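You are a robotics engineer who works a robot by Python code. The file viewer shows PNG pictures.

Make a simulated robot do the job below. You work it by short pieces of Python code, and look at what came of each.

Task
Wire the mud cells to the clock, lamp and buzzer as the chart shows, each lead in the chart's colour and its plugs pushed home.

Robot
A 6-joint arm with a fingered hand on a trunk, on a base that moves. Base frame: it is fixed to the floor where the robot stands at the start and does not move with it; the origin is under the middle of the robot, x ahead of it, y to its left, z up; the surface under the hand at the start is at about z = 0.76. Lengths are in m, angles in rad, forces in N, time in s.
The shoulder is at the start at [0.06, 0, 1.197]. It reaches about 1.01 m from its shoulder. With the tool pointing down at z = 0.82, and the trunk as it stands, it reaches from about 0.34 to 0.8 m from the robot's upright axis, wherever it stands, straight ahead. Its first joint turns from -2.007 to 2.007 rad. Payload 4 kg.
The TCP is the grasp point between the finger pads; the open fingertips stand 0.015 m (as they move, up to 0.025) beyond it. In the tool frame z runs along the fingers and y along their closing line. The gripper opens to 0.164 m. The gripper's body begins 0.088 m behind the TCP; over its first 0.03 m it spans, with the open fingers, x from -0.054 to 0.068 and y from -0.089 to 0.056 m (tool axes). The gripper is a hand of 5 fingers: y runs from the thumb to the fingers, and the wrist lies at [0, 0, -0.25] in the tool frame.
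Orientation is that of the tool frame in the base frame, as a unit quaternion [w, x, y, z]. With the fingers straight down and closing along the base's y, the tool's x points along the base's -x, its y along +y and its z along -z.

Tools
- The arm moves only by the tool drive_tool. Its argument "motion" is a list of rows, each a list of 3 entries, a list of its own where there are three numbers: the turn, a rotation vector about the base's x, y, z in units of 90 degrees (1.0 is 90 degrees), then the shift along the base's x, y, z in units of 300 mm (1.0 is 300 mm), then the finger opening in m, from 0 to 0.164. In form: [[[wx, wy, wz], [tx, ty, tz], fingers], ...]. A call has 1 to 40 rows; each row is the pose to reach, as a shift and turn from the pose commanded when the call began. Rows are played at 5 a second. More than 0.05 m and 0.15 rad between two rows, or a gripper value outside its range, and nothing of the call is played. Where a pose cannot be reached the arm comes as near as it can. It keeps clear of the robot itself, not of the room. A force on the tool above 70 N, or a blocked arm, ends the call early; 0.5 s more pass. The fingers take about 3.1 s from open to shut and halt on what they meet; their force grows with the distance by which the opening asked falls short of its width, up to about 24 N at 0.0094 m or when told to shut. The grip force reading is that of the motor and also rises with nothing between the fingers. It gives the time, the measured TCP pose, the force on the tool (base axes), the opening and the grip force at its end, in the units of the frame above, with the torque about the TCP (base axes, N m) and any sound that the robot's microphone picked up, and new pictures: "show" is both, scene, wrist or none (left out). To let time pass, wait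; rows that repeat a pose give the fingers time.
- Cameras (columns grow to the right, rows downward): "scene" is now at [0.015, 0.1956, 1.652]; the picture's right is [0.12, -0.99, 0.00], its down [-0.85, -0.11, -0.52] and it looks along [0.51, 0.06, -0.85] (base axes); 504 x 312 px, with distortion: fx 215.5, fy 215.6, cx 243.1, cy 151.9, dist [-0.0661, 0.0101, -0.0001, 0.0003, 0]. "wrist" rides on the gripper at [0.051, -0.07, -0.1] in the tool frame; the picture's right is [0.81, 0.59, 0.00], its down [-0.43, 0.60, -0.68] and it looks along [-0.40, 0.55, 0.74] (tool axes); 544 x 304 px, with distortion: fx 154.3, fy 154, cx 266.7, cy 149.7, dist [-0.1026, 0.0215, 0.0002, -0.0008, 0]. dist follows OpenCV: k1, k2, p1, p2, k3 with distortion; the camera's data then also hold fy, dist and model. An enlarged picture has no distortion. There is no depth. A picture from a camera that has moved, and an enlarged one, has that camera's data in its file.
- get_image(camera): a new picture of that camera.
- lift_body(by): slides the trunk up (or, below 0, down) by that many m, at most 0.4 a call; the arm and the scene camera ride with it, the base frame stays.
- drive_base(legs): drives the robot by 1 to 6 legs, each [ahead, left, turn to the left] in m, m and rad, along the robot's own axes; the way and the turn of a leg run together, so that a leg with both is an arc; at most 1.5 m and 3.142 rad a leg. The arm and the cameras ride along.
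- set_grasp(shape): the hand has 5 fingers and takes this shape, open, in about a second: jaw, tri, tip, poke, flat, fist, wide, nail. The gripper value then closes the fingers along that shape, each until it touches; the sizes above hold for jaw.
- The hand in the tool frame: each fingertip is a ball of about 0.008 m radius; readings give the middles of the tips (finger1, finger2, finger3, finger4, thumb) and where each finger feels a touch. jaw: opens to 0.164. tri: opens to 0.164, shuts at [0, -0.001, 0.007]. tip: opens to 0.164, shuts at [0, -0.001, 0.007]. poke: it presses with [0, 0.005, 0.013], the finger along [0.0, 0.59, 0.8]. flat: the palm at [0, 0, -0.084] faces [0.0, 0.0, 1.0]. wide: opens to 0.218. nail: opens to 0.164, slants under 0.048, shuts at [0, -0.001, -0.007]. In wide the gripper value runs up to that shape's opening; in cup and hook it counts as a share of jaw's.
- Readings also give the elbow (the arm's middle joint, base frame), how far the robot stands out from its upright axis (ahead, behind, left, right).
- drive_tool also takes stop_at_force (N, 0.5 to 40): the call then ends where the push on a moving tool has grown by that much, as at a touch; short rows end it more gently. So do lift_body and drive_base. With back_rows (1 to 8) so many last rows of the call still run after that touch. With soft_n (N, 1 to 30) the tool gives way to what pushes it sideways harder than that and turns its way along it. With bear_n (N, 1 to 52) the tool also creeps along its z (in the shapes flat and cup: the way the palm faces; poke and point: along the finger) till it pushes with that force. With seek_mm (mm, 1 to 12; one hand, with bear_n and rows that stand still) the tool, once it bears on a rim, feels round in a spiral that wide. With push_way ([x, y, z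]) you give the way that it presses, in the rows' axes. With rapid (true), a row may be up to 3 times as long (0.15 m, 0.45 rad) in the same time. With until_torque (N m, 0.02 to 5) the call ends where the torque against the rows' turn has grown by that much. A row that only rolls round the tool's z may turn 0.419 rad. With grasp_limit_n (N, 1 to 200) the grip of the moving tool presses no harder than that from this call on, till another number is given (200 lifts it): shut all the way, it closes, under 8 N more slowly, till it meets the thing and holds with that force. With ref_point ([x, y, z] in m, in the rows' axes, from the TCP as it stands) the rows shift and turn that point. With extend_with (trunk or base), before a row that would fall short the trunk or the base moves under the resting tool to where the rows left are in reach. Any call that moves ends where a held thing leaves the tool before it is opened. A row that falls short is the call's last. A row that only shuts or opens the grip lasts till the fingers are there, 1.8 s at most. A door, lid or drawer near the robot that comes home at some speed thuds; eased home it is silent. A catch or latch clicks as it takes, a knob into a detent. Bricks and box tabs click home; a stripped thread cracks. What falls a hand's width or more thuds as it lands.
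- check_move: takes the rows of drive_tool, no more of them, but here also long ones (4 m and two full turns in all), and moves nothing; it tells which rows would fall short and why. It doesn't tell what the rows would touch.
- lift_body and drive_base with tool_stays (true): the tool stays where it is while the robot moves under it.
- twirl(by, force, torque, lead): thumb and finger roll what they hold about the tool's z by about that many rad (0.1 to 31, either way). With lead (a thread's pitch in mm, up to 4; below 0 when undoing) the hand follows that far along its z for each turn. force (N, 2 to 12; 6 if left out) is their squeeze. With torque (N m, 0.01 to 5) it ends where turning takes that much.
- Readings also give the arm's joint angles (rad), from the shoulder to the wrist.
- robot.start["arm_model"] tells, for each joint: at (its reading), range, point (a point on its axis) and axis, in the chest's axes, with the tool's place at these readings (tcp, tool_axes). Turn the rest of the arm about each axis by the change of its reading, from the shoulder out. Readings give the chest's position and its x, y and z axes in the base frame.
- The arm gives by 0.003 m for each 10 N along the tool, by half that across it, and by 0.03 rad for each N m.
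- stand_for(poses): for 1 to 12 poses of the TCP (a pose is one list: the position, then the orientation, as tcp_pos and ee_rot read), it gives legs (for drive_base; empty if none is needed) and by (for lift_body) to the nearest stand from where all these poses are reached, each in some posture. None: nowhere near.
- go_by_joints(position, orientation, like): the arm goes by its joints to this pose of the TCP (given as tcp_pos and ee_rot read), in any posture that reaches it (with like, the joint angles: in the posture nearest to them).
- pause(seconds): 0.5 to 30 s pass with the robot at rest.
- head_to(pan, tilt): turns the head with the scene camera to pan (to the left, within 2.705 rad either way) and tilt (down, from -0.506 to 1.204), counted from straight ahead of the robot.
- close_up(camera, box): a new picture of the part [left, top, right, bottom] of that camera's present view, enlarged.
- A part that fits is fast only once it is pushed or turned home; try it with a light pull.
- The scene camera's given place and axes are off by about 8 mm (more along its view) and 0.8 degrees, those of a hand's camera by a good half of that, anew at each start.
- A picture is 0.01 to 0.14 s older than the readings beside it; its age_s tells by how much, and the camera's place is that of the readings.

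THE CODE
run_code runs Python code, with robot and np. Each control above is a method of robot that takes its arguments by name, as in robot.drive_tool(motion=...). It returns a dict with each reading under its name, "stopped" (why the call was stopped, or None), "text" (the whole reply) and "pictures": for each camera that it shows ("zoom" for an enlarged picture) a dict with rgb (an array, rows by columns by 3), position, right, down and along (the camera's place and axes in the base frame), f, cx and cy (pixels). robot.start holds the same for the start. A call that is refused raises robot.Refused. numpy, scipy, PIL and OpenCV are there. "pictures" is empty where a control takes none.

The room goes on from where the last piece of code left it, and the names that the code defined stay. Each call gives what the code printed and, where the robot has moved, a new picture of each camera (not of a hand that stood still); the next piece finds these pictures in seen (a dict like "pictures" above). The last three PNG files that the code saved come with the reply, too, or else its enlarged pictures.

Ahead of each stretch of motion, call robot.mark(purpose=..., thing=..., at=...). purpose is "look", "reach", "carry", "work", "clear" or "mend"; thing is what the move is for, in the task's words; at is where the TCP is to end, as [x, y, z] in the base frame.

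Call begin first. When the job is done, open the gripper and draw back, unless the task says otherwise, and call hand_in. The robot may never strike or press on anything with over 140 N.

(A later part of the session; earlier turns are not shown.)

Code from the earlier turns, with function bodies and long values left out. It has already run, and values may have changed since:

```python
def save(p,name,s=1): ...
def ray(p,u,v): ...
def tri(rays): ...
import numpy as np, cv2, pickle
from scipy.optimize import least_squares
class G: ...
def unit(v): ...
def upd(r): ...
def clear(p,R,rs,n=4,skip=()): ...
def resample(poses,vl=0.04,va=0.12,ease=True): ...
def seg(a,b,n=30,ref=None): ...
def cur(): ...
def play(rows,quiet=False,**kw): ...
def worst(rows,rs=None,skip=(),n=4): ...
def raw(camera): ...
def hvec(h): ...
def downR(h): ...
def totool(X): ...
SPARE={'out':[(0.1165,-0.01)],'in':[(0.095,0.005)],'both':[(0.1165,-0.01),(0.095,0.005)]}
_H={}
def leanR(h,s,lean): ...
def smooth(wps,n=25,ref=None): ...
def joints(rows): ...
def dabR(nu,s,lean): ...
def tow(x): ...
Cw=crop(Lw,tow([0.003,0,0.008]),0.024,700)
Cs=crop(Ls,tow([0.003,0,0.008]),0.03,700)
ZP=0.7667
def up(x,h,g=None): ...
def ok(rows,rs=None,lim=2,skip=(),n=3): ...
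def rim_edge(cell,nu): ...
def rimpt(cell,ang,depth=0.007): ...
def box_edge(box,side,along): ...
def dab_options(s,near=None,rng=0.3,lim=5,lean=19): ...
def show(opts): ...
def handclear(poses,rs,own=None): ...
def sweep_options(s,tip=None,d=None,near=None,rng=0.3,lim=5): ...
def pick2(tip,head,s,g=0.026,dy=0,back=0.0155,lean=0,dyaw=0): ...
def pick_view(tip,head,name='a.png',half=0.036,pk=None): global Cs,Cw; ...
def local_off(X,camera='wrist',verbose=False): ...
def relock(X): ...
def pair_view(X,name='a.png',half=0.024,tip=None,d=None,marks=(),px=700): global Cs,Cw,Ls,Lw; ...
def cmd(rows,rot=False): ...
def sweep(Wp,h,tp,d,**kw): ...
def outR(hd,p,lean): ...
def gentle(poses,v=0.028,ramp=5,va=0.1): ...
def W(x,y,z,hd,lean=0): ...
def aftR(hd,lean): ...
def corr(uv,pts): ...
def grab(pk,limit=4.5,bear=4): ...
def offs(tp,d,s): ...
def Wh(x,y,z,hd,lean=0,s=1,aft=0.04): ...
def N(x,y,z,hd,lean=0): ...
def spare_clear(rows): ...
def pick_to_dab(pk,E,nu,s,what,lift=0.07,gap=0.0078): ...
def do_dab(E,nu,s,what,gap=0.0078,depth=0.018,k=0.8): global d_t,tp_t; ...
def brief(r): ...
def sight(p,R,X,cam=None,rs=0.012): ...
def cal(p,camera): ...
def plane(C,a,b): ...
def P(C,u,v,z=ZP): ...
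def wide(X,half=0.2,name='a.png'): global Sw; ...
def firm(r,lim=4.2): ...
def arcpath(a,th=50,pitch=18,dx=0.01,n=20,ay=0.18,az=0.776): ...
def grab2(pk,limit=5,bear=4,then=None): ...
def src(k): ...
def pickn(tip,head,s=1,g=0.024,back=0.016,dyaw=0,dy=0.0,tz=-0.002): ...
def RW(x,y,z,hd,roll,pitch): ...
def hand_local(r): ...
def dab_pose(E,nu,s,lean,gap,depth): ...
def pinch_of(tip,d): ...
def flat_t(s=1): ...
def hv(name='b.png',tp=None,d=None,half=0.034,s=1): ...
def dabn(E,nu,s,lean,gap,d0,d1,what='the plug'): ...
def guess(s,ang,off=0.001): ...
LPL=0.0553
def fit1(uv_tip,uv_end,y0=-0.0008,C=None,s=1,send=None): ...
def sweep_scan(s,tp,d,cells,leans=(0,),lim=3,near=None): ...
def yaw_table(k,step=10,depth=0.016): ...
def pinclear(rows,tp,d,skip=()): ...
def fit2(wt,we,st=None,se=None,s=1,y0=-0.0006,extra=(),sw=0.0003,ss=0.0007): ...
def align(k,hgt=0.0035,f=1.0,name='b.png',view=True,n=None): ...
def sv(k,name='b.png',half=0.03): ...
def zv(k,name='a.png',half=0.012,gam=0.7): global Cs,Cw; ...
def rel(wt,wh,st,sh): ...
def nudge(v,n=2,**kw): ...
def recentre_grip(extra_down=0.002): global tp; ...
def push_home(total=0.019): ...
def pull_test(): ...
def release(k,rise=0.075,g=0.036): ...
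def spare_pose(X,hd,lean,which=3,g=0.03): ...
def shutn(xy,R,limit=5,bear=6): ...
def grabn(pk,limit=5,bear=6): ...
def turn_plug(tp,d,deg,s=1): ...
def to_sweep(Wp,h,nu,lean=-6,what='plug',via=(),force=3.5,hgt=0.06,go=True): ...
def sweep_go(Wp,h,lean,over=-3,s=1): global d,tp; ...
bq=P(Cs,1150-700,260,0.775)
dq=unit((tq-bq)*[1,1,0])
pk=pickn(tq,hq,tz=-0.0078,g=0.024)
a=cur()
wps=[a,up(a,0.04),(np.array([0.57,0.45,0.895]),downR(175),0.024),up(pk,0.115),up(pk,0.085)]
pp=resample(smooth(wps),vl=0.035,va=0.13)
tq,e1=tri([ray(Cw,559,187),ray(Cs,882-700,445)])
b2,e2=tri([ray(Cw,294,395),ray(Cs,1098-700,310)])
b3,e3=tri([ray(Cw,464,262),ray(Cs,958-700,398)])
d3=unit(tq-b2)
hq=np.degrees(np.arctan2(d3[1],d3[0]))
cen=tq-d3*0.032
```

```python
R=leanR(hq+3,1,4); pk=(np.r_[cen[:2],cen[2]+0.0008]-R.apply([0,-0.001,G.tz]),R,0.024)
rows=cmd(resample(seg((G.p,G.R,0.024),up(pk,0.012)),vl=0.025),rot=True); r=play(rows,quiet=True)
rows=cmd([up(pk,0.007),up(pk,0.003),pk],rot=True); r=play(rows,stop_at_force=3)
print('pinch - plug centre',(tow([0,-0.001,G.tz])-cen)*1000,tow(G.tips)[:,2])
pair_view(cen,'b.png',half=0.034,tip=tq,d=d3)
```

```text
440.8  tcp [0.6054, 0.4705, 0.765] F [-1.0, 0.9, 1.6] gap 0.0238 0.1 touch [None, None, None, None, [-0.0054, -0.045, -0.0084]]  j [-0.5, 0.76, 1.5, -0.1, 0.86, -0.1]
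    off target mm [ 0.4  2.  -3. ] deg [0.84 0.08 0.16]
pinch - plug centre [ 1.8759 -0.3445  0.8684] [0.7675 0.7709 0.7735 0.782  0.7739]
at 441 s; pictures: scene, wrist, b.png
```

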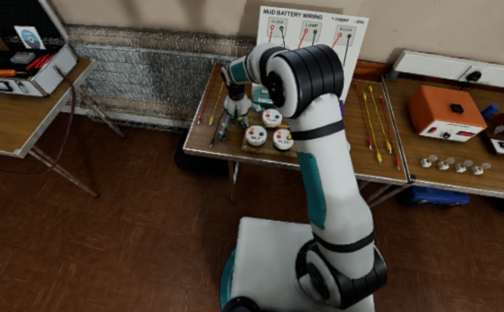

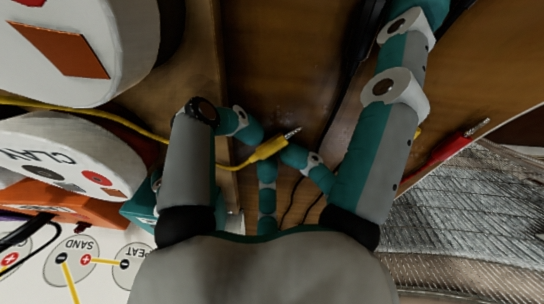

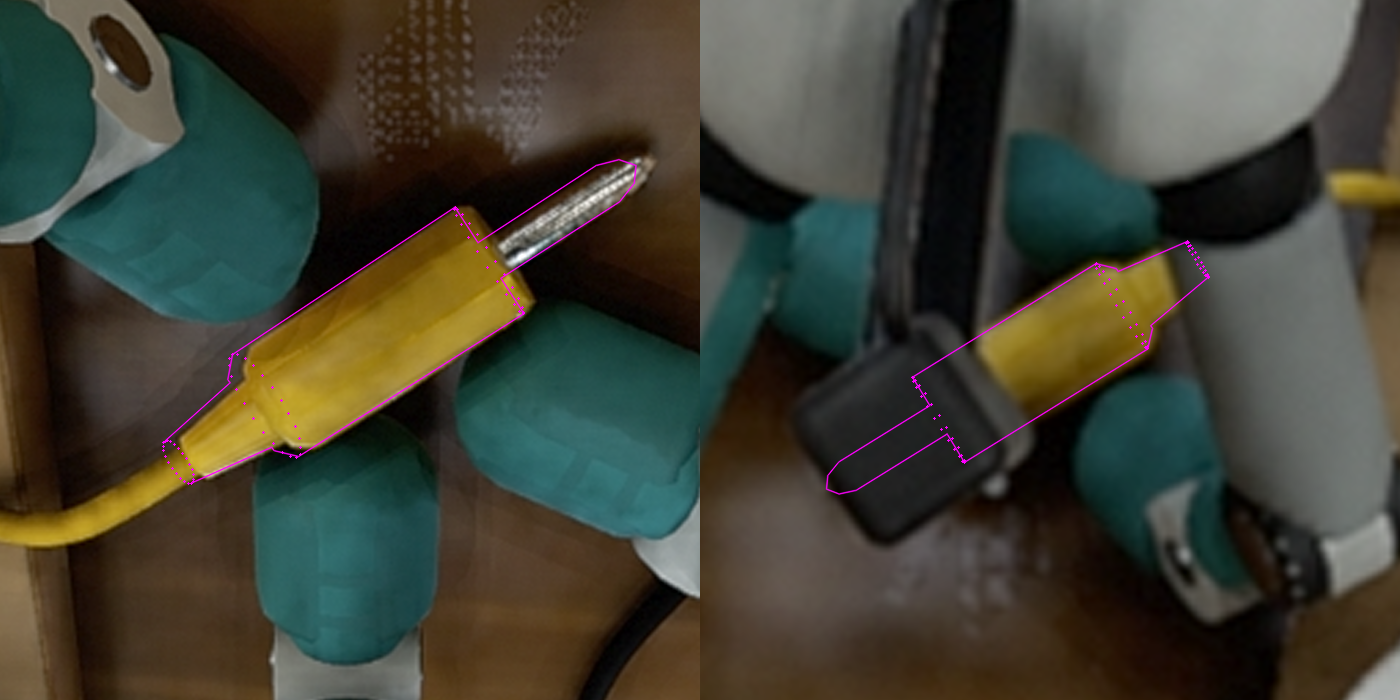

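```python
a=cur(); b=(a[0]+[-0.0012,0.0008,0],a[1],0.024)
r=play([b,(b[0],b[1],0.0),(b[0],b[1],0.0)],grasp_limit_n=5.5); a=cur()
r=play([up(a,0.003),up(a,0.009)]); print(G.tips.tolist())
tp,d=guess(1,8,0.001); hv('b.png',tp,d)
```

```text
442.3  tcp [0.6037, 0.4714, 0.7658] F [-1.7, -0.5, 3.5] gap 0.0109 5.2 touch [[0.109, -0.0347, -0.0015], [0.0067, 0.0054, -0.0049], [-0.0056, 0.0059, -0.0084], [-0.1072, -0.0352, -0.0003], [0.0001, -0.0075, -0.0074]]  j [-0.5, 0.76, 1.51, -0.09, 0.86, -0.11]
    off target mm [-0.1  2.1 -2.2] deg [0.99 0.14 0.31]
443.3  tcp [0.6022, 0.471, 0.7742] F [0.1, 1.0, 0.8] gap 0.0102 5.2 touch [[0.0993, -0.0331, 0.0062], [0.0067, 0.0064, -0.0046], [-0.0059, 0.0065, -0.0083], [-0.0985, -0.0324, 0.006], [0.0002, -0.0064, -0.0069]]  j [-0.5, 0.74, 1.51, -0.09, 0.88, -0.11]
    off target mm [-1.6  1.7 -2.8] deg [0.94 0.3  0.3 ]
[[0.1, -0.0328, -0.0011], [0.0086, 0.0105, -0.0069], [-0.0064, 0.0117, -0.0081], [-0.1002, -0.0313, 0.0006], [0.0003, -0.0136, -0.0076]]
at 444 s; pictures: scene, wrist, b.png
```

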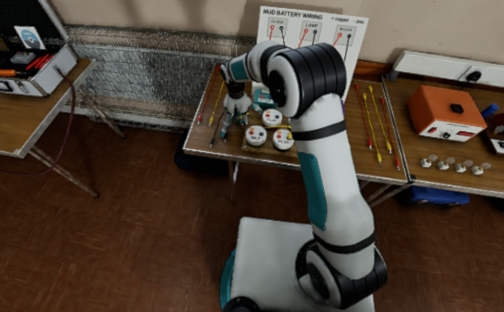

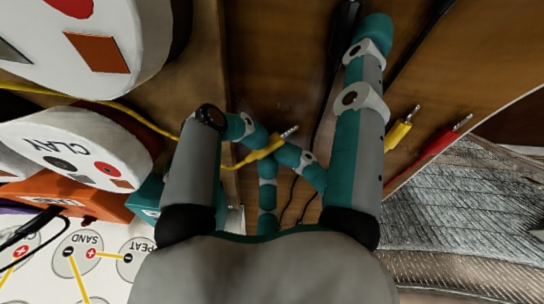

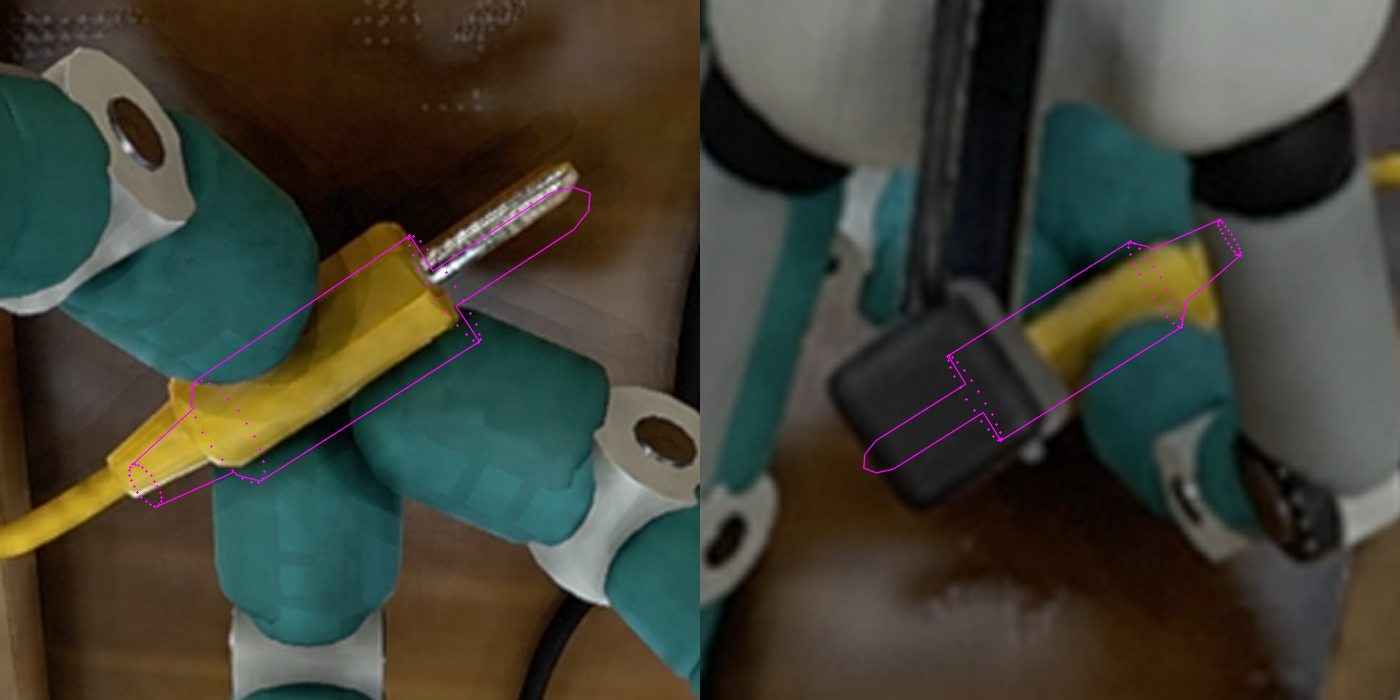

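```python
a=cur(); nu=176; E=rim_edge('SILT',nu); dh=dab_pose(E,nu,1,24,0.0075,-0.016); G.spare='in'
wps=[a,(a[0]+[-0.002,0.0,0.035],a[1],0.0),(a[0]+[-0.012,-0.003,0.085],downR(135),0.0),(np.array([0.51,0.45,0.885]),outR(165,[0.5,0.45,0],8),0.0),(np.array([0.455,0.41,0.875]),outR(188,[0.45,0.42,0],18),0.0),up(dh,0.012),dh]
pp=resample(smooth(wps),vl=0.028,va=0.13); w=worst(pp[1:],rs=0.012); print(len(pp),joints(pp),w)
robot.mark(purpose='carry',thing='yellow lead, second plug: to a rim to tilt it pin-down',at=[float(v) for v in dh[0]])
r=play(pp); relock(E)
if not r['stopped']:
    play(cmd([dab_pose(E+G.ow*0.8,nu,1,24,0.0072,-0.012)],rot=True),quiet=True)
    e=(G.p-G.cpos); eR=G.cRt*dabR(nu,1,24).inv()
    rows=[dab_pose(E+G.ow*0.8,nu,1,24,0.0072,dp) for dp in np.linspace(-0.007,0.011,5)]; rows=[(p-e,eR*R,g) for p,R,g in rows]
    robot.mark(purpose='work',thing='tilt the yellow plug pin-down on a rim',at=[float(v) for v in rows[-1][0]])
    r=play(rows,stop_at_force=8)
tp,d=guess(1,35,0.002); hv('b.png',tp,d)
```

```text
15 {'err': 0.0, 'step': [0.05, 0.07, 0.1, 0.28, 0.08, 0.25], 'j6': (np.float64(0.4), np.float64(1.0)), 'j7': (np.float64(-1.08), np.float64(-0.09)), 'end': [-0.62, 0.14, 2.37, -0.74, 0.4, -0.54]} [(7.5, 'CLAY', 'spare3', 0), (9.8, 'SILT', 'tip2', 13), (11.4, 'CLOCK', 'spare3', 0), (28.6, 'table', 'spare0', 0)]
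447.0  tcp [0.4534, 0.3943, 0.825] F [-0.8, 1.4, -0.2] gap 0.0103 5.9 touch [None, [0.0068, 0.0059, -0.0035], [-0.0073, 0.0057, -0.0081], None, [-0.0005, -0.0066, -0.007]]  j [-0.61, 0.15, 2.36, -0.68, 0.39, -0.61]
    off target mm [-1.   0.9 -3.2] deg [0.23 1.12 0.33]
ow [-0.1  0.7  0. ] os [-0.9  1.   0. ]
449.1  tcp [0.4548, 0.3935, 0.8012] F [0.2, -0.2, 0.2] gap 0.009 5.1 touch [None, [0.0063, 0.004, -0.0072], [-0.0064, 0.0039, -0.0104], None, [0.0018, -0.0073, -0.0098]]  j [-0.62, 0.22, 2.37, -0.86, 0.35, -0.4]
    off target mm [-0.4  0.7 -2.8] deg [-0.04  1.46  0.1 ]
at 449 s; pictures: scene, wrist, b.png
```

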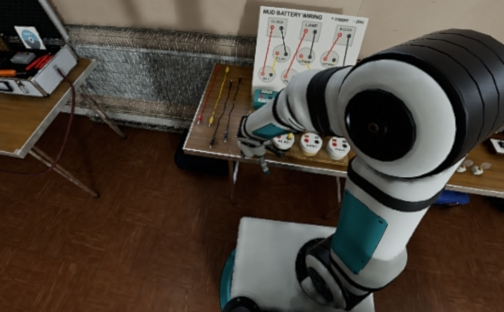

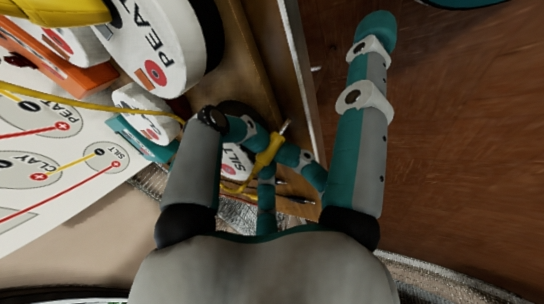

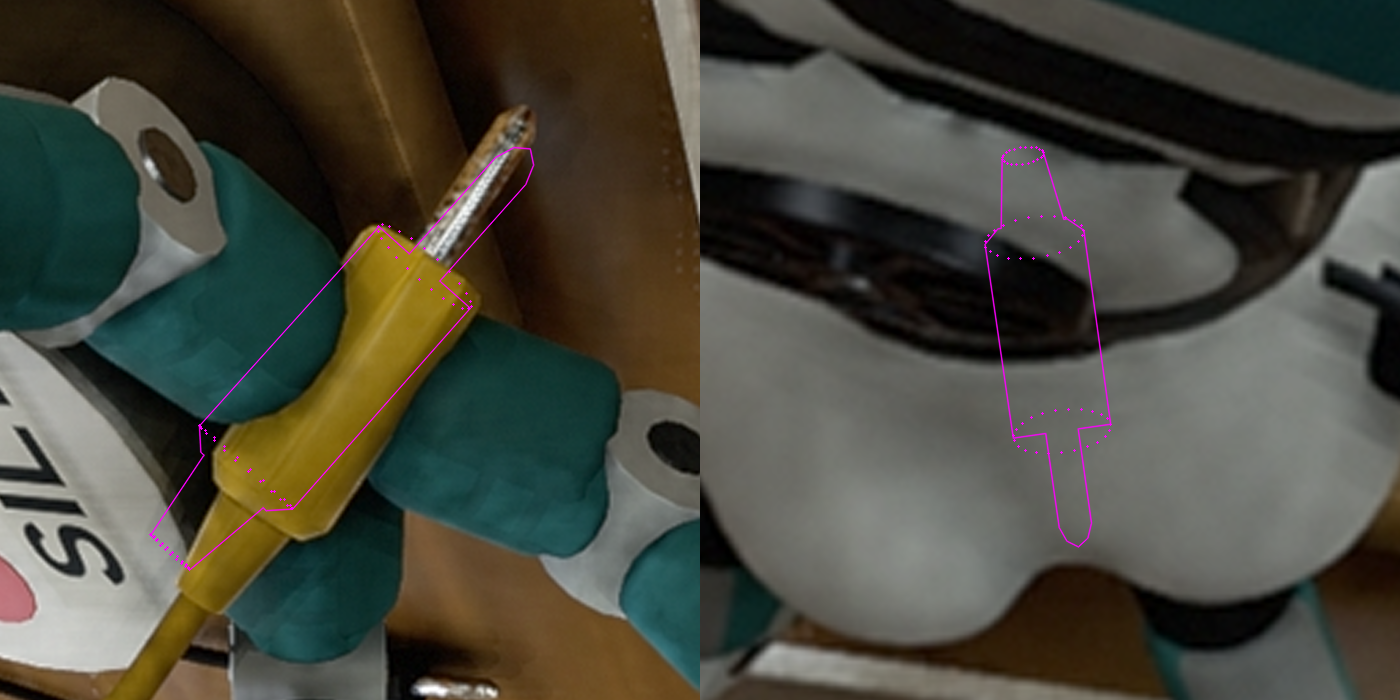

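```python
tp,d=fit1((526,106),(198,597),y0=-0.001); print(G.tips.tolist())
Wp,h=rimpt('SILT',36,0.0065)
to_sweep(Wp,h,nu,lean=-7,what='yellow lead, second plug',force=7.5); print(G.tips.tolist())
```

```text
tip [ 0.0284 -0.0063  0.0111] len 0.0558 down 37.6 side -7.8 pinch [ 0.0009 -0.0016 -0.0101] to tip 0.035 offs -1.4
[[0.0995, -0.0334, 0.0002], [0.0075, 0.0071, -0.0094], [-0.0082, 0.0084, -0.0082], [-0.0901, -0.0298, 0.0047], [0.0001, -0.0103, -0.0098]]
11 {'err': 0.0, 'step': [0.05, 0.11, 0.16, 0.25, 0.14, 0.32], 'j6': (np.float64(0.37), np.float64(1.11)), 'j7': (np.float64(-1.56), np.float64(-0.37)), 'end': [-0.46, 0.63, 1.57, -0.02, 1.06, -1.56]} [(0.3, 'SILT', 'spare0', 8), (22.3, 'CLOCK', 'spare3', 7), (28.0, 'CLAY', 'fin4', 8), (28.6, 'board', 'spare3', 8)] (5.5, 'SILT', 8)
NOT MOVED
[[0.0995, -0.0334, 0.0002], [0.0075, 0.0071, -0.0094], [-0.0082, 0.0084, -0.0082], [-0.0901, -0.0298, 0.0047], [0.0001, -0.0103, -0.0098]]
at 449 s; pictures: none, as the robot has not moved
```

```python
def fit1(uv_tip,uv_end,y0=-0.0012,s=1):
    rs=[ray(Cw,*uv) for uv in (uv_tip,uv_end)]; rs=[(totool(o),G.R.inv().apply(dr)) for o,dr in rs]
    def f(x):
        a=rs[0][0]+rs[0][1]*x[0]; b=rs[1][0]+rs[1][1]*x[1]; q=pinch_of(a,unit(a-b))
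        return [(np.linalg.norm(a-b)-LPL)/0.0015,(q[1]-y0)/0.0008,(a[1]-b[1]+0.001)/0.0015]
    x=least_squares(f,[0.125,0.12],x_scale=0.001).x; a=rs[0][0]+rs[0][1]*x[0]; b=rs[1][0]+rs[1][1]*x[1]; dd=unit(a-b); q=pinch_of(a,dd)
    print('tip',a.round(4),'len',np.linalg.norm(a-b).round(4),'down',np.degrees(np.arctan2(dd[2],s*dd[0])).round(1),'side',np.degrees(np.arcsin(dd[1])).round(1),'pinch',q.round(4),'to tip',np.linalg.norm(a-q).round(4),'offs',offs(a,dd,s))
    return a,dd
tp,d=fit1((526,106),(198,597))
to_sweep(Wp,h,nu,lean=-9,what='yellow lead, second plug',force=7); print(G.tips.tolist())
```

```text
tip [ 0.0273 -0.0035  0.016 ] len 0.058 down 45.1 side -2.6 pinch [ 0.0013 -0.0018 -0.0101] to tip 0.0368 offs -1.7
12 {'err': 0.0, 'step': [0.04, 0.1, 0.15, 0.24, 0.13, 0.32], 'j6': (np.float64(0.36), np.float64(1.16)), 'j7': (np.float64(-1.66), np.float64(-0.37)), 'end': [-0.46, 0.65, 1.54, -0.03, 1.11, -1.66]} [(7.2, 'SILT', 'spare0', 9), (26.8, 'PEAT', 'spare0', 9), (31.2, 'CLAY', 'fin4', 9), (32.4, 'CLOCK', 'spare3', 8)] (5.5, 'SILT', 9)
452.0 STOP stopped in row 12: the held thing left the tool; the commanded pose is tcp [0.5612, 0.4355, 0.8364] F [-0.5, 0.3, 0.2] gap 0.0 6.7 touch None  j [-0.46, 0.64, 1.52, -0.02, 1.16, -1.66]
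    off target mm [-0.1 -0.2 11.5] deg [-0.15  1.18 -0.04]
ow [ 1.  -0.3  0. ] os [-0.8  0.9  0. ]
[[0.0996, -0.0318, -0.0014], [0.0059, 0.0049, -0.0074], [-0.0061, 0.0071, -0.0062], [-0.0971, -0.0318, 0.0019], [-0.0007, -0.0047, -0.0068]]
at 452 s; pictures: scene, wrist, b.png
```

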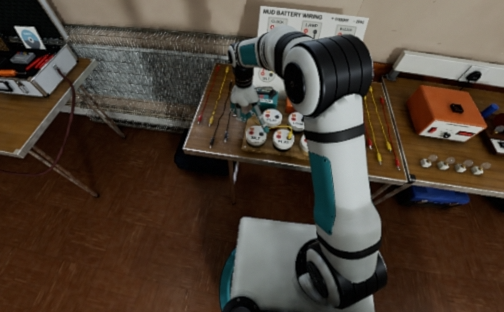

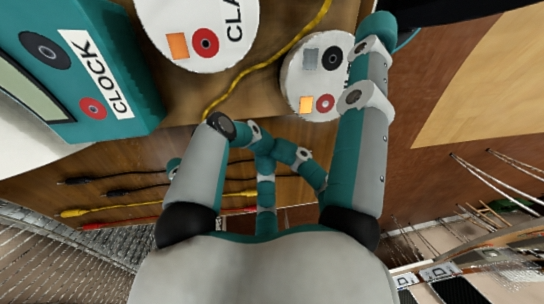

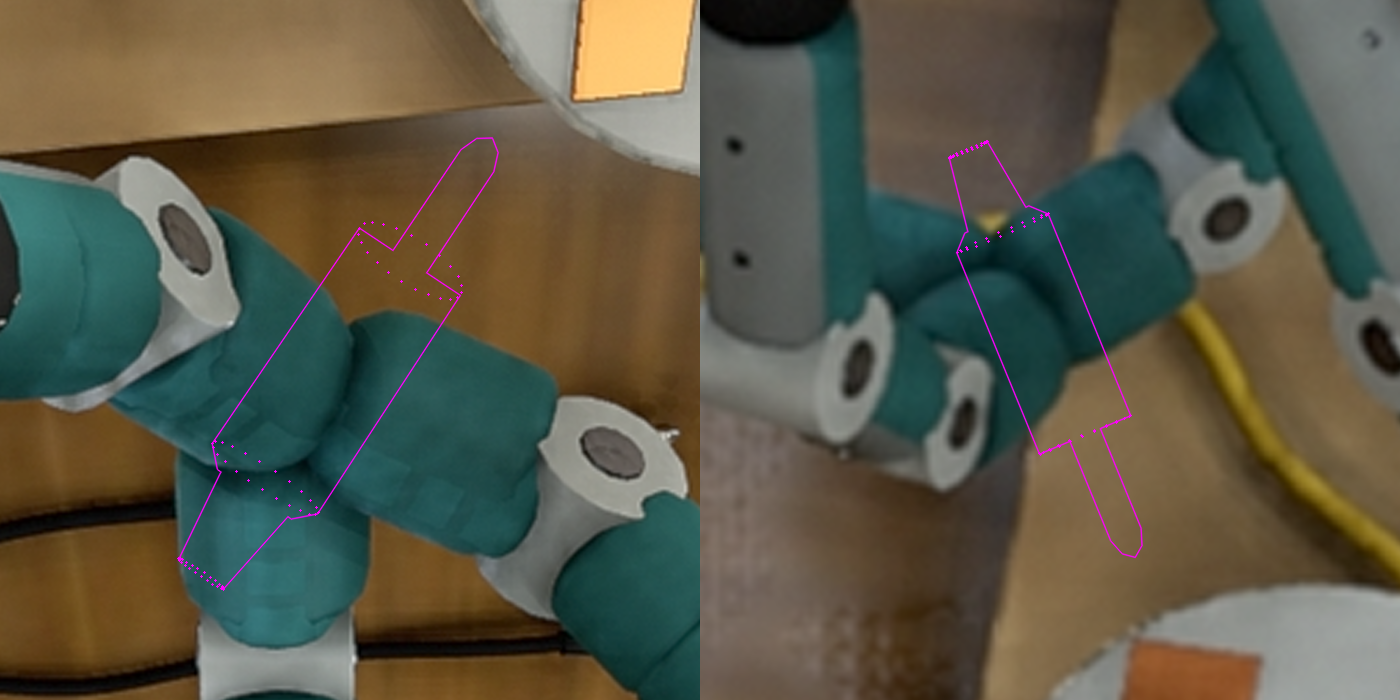

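```python
a=cur(); G.spare='in'; robot.mark(purpose='mend',thing='yellow lead, second plug: take it from the table again',at=[0.60,0.47,0.86])
wide([0.58,0.44,0.78],0.13)
w=raw('wrist'); save(cv2.resize(w['rgb'],None,fx=2.5,fy=2.5,interpolation=cv2.INTER_CUBIC),'c.png')
```

```text
at 452 s; pictures: a.png, c.png
```

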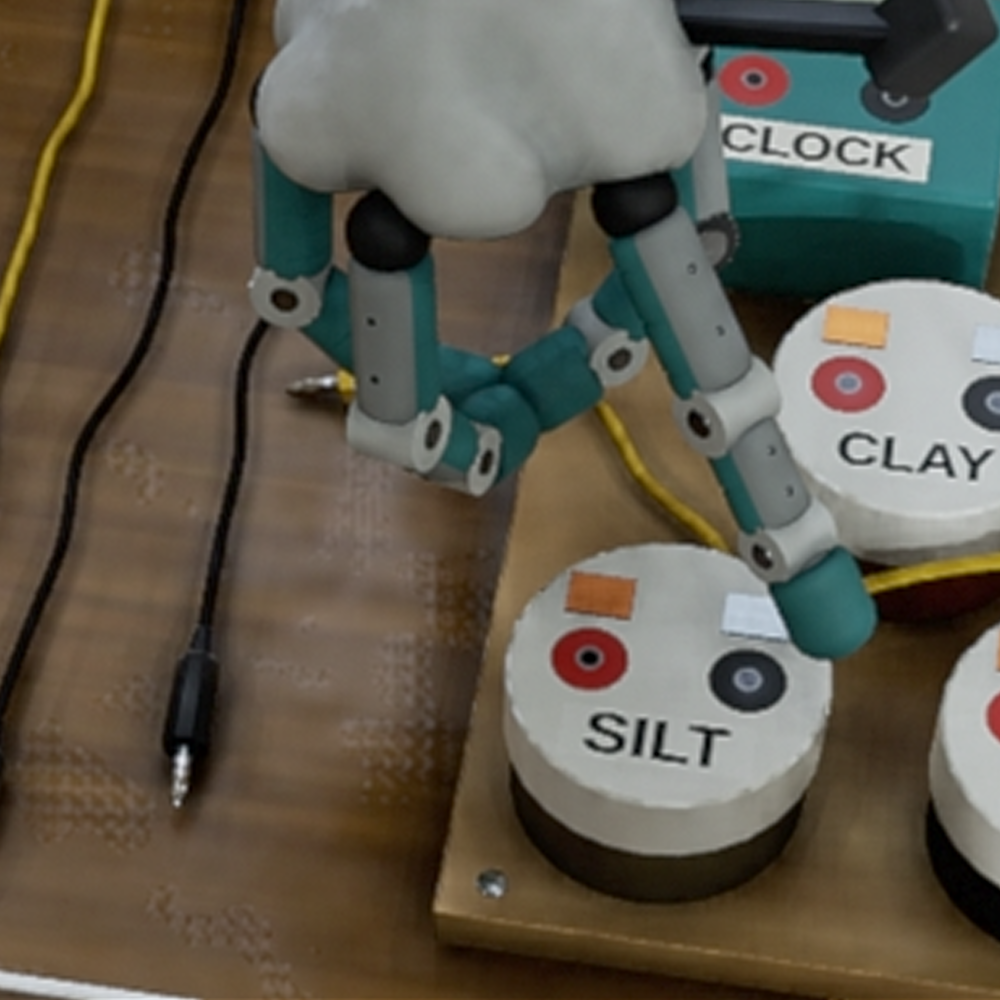

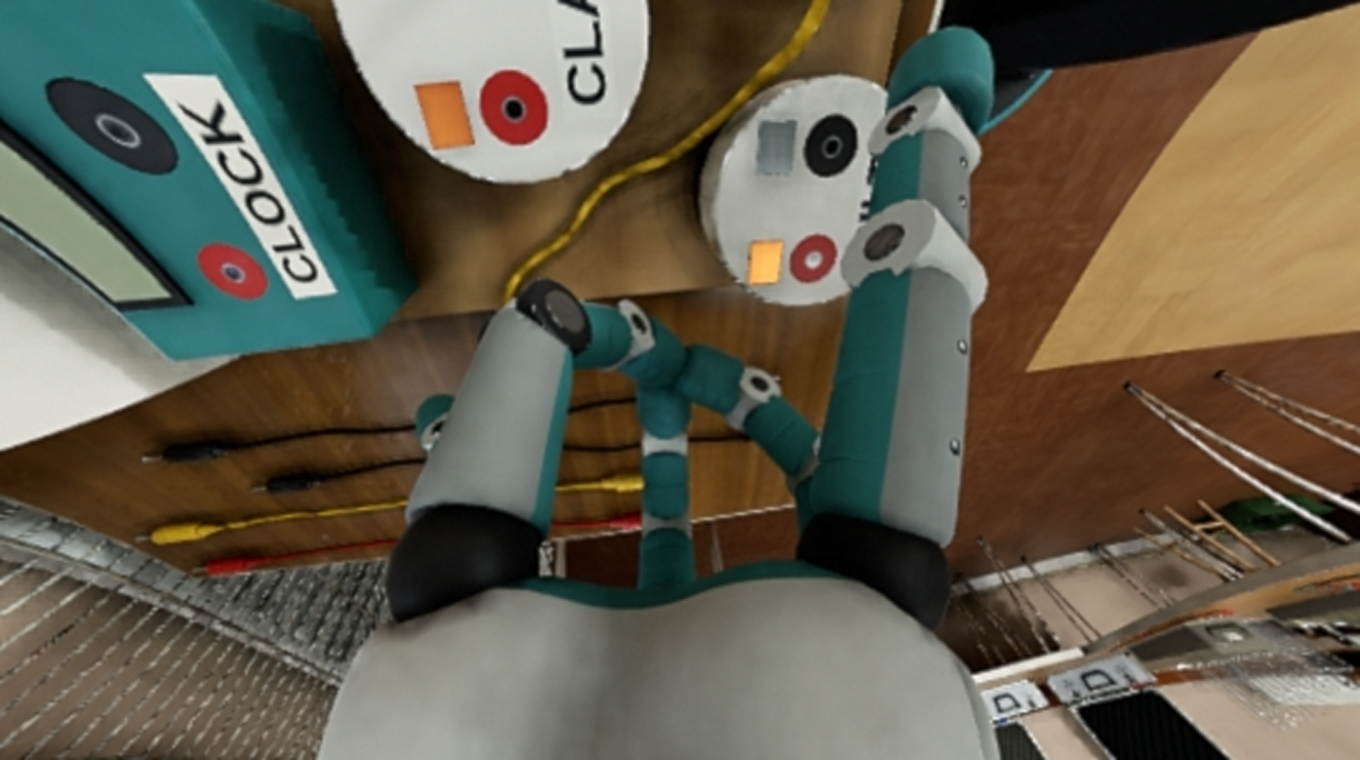

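```python
a=cur(); G.spare='both'
tgt=(np.array([0.615,0.475,0.90]),downR(120),0.08)
pp=resample(smooth([(a[0],a[1],0.0),(a[0]+[0.005,0.005,0.045],a[1],0.03),tgt]),vl=0.035,va=0.13); print(joints(pp),worst(pp))
r=play(pp,grasp_limit_n=200)
r=upd(robot.set_grasp(shape='tip')); brief(r); G.cg=0.164; G.tz=0.0065; SPARE['in']=[(0.102,0.001),(0.095,0.005)]; _H.clear()
relock(np.array([0.62,0.47,ZP])); pair_view(np.array([0.628,0.47,0.77]),'b.png',half=0.045)
```

```text
{'err': 0.0, 'step': [0.0, 0.01, 0.02, 0.01, 0.03, 0.13], 'j6': (np.float64(1.15), np.float64(1.24)), 'j7': (np.float64(-1.66), np.float64(-0.05)), 'end': [-0.47, 0.63, 1.36, 0.0, 1.15, -0.05]} [(23.7, 'SILT', 'spare0', 0), (32.4, 'CLOCK', 'spare3', 0), (40.7, 'PEAT', 'spare0', 0), (42.0, 'CLAY', 'fin4', 0)]
456.0  tcp [0.6141, 0.4759, 0.9001] F [0.1, -0.7, 0.0] gap 0.0778 0.0 touch None  j [-0.48, 0.62, 1.37, 0.0, 1.15, -0.05]
    off target mm [-0.9  0.9  0.1] deg [-0.02 -0.26  0.1 ]
456.9  tcp [0.6142, 0.4758, 0.9] F [-0.3, 1.4, -0.2] gap 0.1547 0.0 touch None  j [-0.48, 0.62, 1.37, 0.0, 1.15, -0.05]
ow [-0.6  0.2  0. ] os [-1.   0.7  0. ]
at 457 s; pictures: scene, wrist, b.png
```

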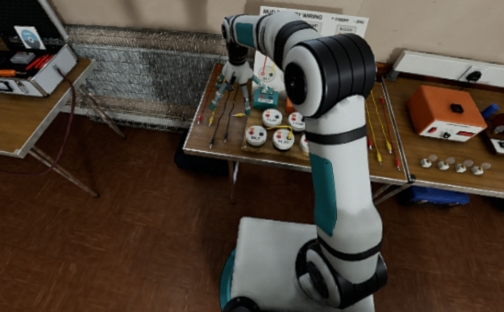

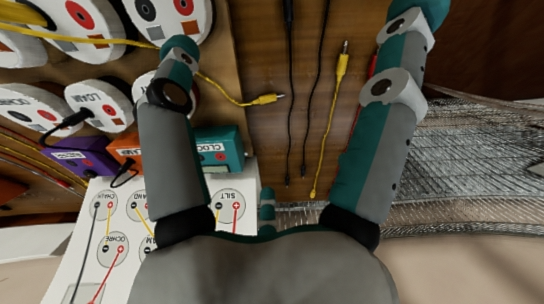

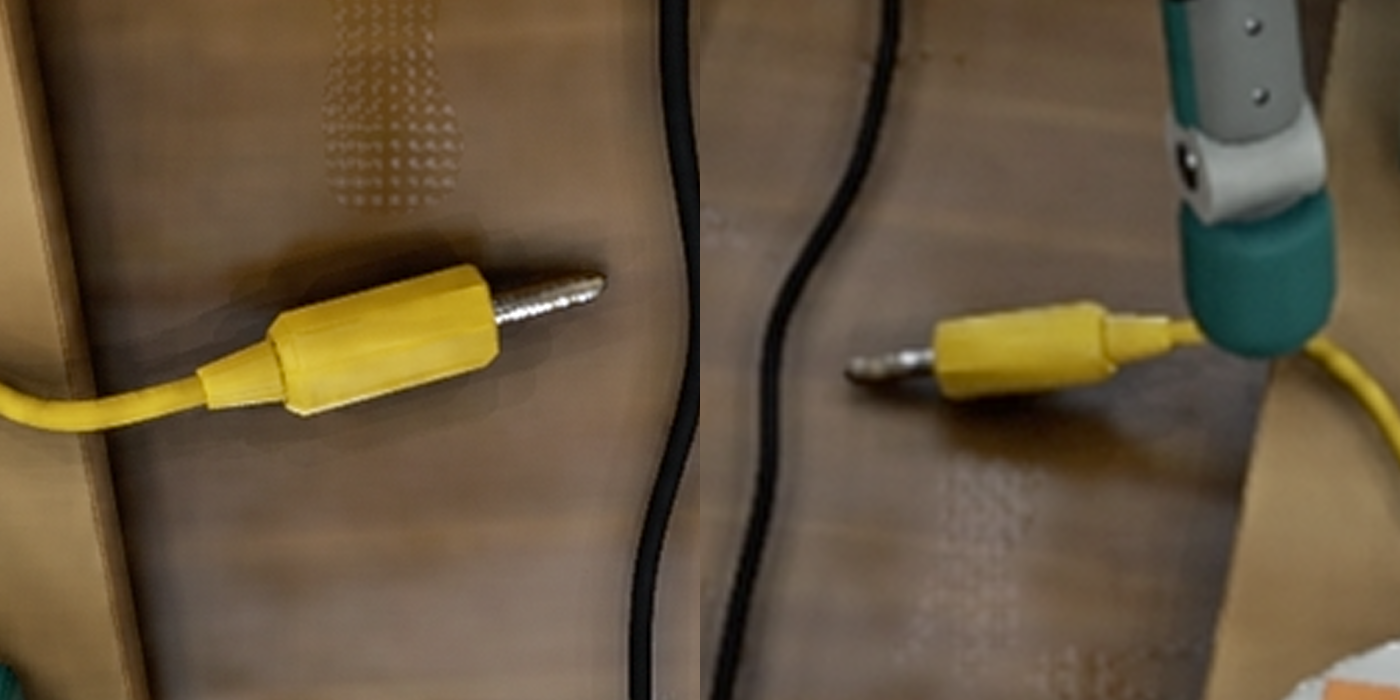

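```python
import inspect
names='cur sync upd play brief cmd resample gentle seg smooth up back ok worst clear ptclear pinclear handclear joints downR leanR outR W RW plumbR tip_pose headof pick2 pickn pick_view grab grabn shutn dab_pose dabn rim_edge box_edge rimpt face sweep_poses sweep sweep_scan to_sweep sweep_go guess turn_plug fit1 fit2 offs pinch_of hv sv zv rel align nudge recentre_grip push_home pull_test release yaw_table sight spare_pose relock pair_view P wide tri ray tow totool mid hvec'.split()
import sys,dis,collections
print(sys.version)
ops=collections.Counter()
def walk(co):
    for i in dis.get_instructions(co): ops[i.opname]+=1
    for c in co.co_consts:
        if hasattr(c,'co_code'): walk(c)
for n in names: walk(globals()[n].__code__)
print(dict(ops))
print({k:(np.round(v,4).tolist() if isinstance(v,np.ndarray) else v) for k,v in vars(G).items() if k not in('scam',) and len(str(v))<400})
```

```text
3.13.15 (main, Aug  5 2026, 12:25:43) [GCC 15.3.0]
{'RESUME': 83, 'LOAD_GLOBAL': 689, 'LOAD_ATTR': 439, 'CALL': 540, 'BUILD_TUPLE': 123, 'RETURN_VALUE': 68, 'SWAP': 184, 'STORE_ATTR': 29, 'RETURN_CONST': 16, 'LOAD_CONST': 838, 'LOAD_FAST': 702, 'CONTAINS_OP': 8, 'POP_JUMP_IF_FALSE': 37, 'PUSH_NULL': 35, 'BINARY_SUBSCR': 288, 'STORE_FAST': 320, 'GET_ITER': 105, 'FOR_ITER': 64, 'LOAD_FAST_LOAD_FAST': 158, 'BINARY_OP': 372, 'BINARY_SLICE': 29, 'BUILD_MAP': 5, 'DICT_MERGE': 3, 'CALL_FUNCTION_EX': 7, 'TO_BOOL': 21, 'POP_JUMP_IF_TRUE': 16, 'JUMP_FORWARD': 25, 'JUMP_BACKWARD': 73, 'POP_TOP': 175, 'END_FOR': 64, 'LOAD_FAST_CHECK': 3, 'LOAD_FAST_AND_CLEAR': 47, 'BUILD_LIST': 111, 'UNPACK_SEQUENCE': 33, 'STORE_FAST_STORE_FAST': 32, 'STORE_FAST_LOAD_FAST': 45, 'LIST_APPEND': 36, 'RERAISE': 40, 'CALL_KW': 41, 'COMPARE_OP': 31, 'COPY': 14, 'STORE_SUBSCR': 9, 'BUILD_SLICE':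 12, 'POP_JUMP_IF_NOT_NONE': 9, 'MAP_ADD': 1, 'MAKE_CELL': 11, 'MAKE_FUNCTION': 6, 'SET_FUNCTION_ATTRIBUTE': 5, 'COPY_FREE_VARS': 5, 'RETURN_GENERATOR': 4, 'LOAD_DEREF': 26, 'YIELD_VALUE': 4, 'CALL_INTRINSIC_1': 8, 'UNARY_NEGATIVE': 14, 'LIST_EXTEND': 19, 'STORE_GLOBAL': 10, 'POP_JUMP_IF_NONE': 8, 'STORE_DEREF': 5, 'IS_OP': 1, 'BUILD_CONST_KEY_MAP': 2, 'EXTENDED_ARG': 4, 'FORMAT_SIMPLE': 3, 'FORMAT_WITH_SPEC': 3, 'BUILD_STRING': 2}
{'__module__': 'builtins', '__firstlineno__': 5, '__static_attributes__': (), '__dict__': <attribute '__dict__' of 'G' objects>, '__weakref__': <attribute '__weakref__' of 'G' objects>, '__doc__': None, 'p': [0.6142, 0.4758, 0.9], 'R': Rotation.from_matrix(array([[-0.5015,  0.8652,  0.0017],
                            [ 0.8652,  0.5015, -0.001 ],
                            [-0.0017,  0.001 , -1.    ]])), 'q': [-0.475, 0.62, 1.37, 0.0, 1.148, -0.049], 'cp': [0.0016, 0.1897, 1.0171], 'cR': Rotation.from_matrix(array([[ 1.    , -0.0016,  0.0017],
                            [ 0.0016,  1.    ,  0.0019],
                            [-0.0017, -0.0019,  1.    ]])), 'tips': [[0.1141, -0.0369, -0.0109], [0.0516, 0.0722, 0.0069], [-0.0528, 0.0723, 0.0073], [-0.1124, -0.0359, -0.0102], [-0.001, -0.0883, 0.0071]], 'zt': 0.7605, 'done': ['LOAM-', 'LAMP-', 'PEAT-'], 'cpos': [0.615, 0.475, 0.9], 'cRt': Rotation.from_matrix(array([[-0.5  ,  0.866,  0.   ],
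                            [ 0.866,  0.5  , -0.   ],
                            [-0.   ,  0.   , -1.   ]])), 'cg': 0.164, 'xs': [0.0021, 0.0009, 0.0005, 0.0086, 0.006, -0.0023], 'xw': [-0.0002, 0.0017, -0.0061, 0.0095, -0.006, 0.0011], 'shot': 92, 'spare': 'both', 'ow': [-0.0006, 0.0002, 0.0], 'os': [-0.001, 0.0007, 0.0], 'tz': 0.0065}
at 457 s; pictures: none, as the robot has not moved
```

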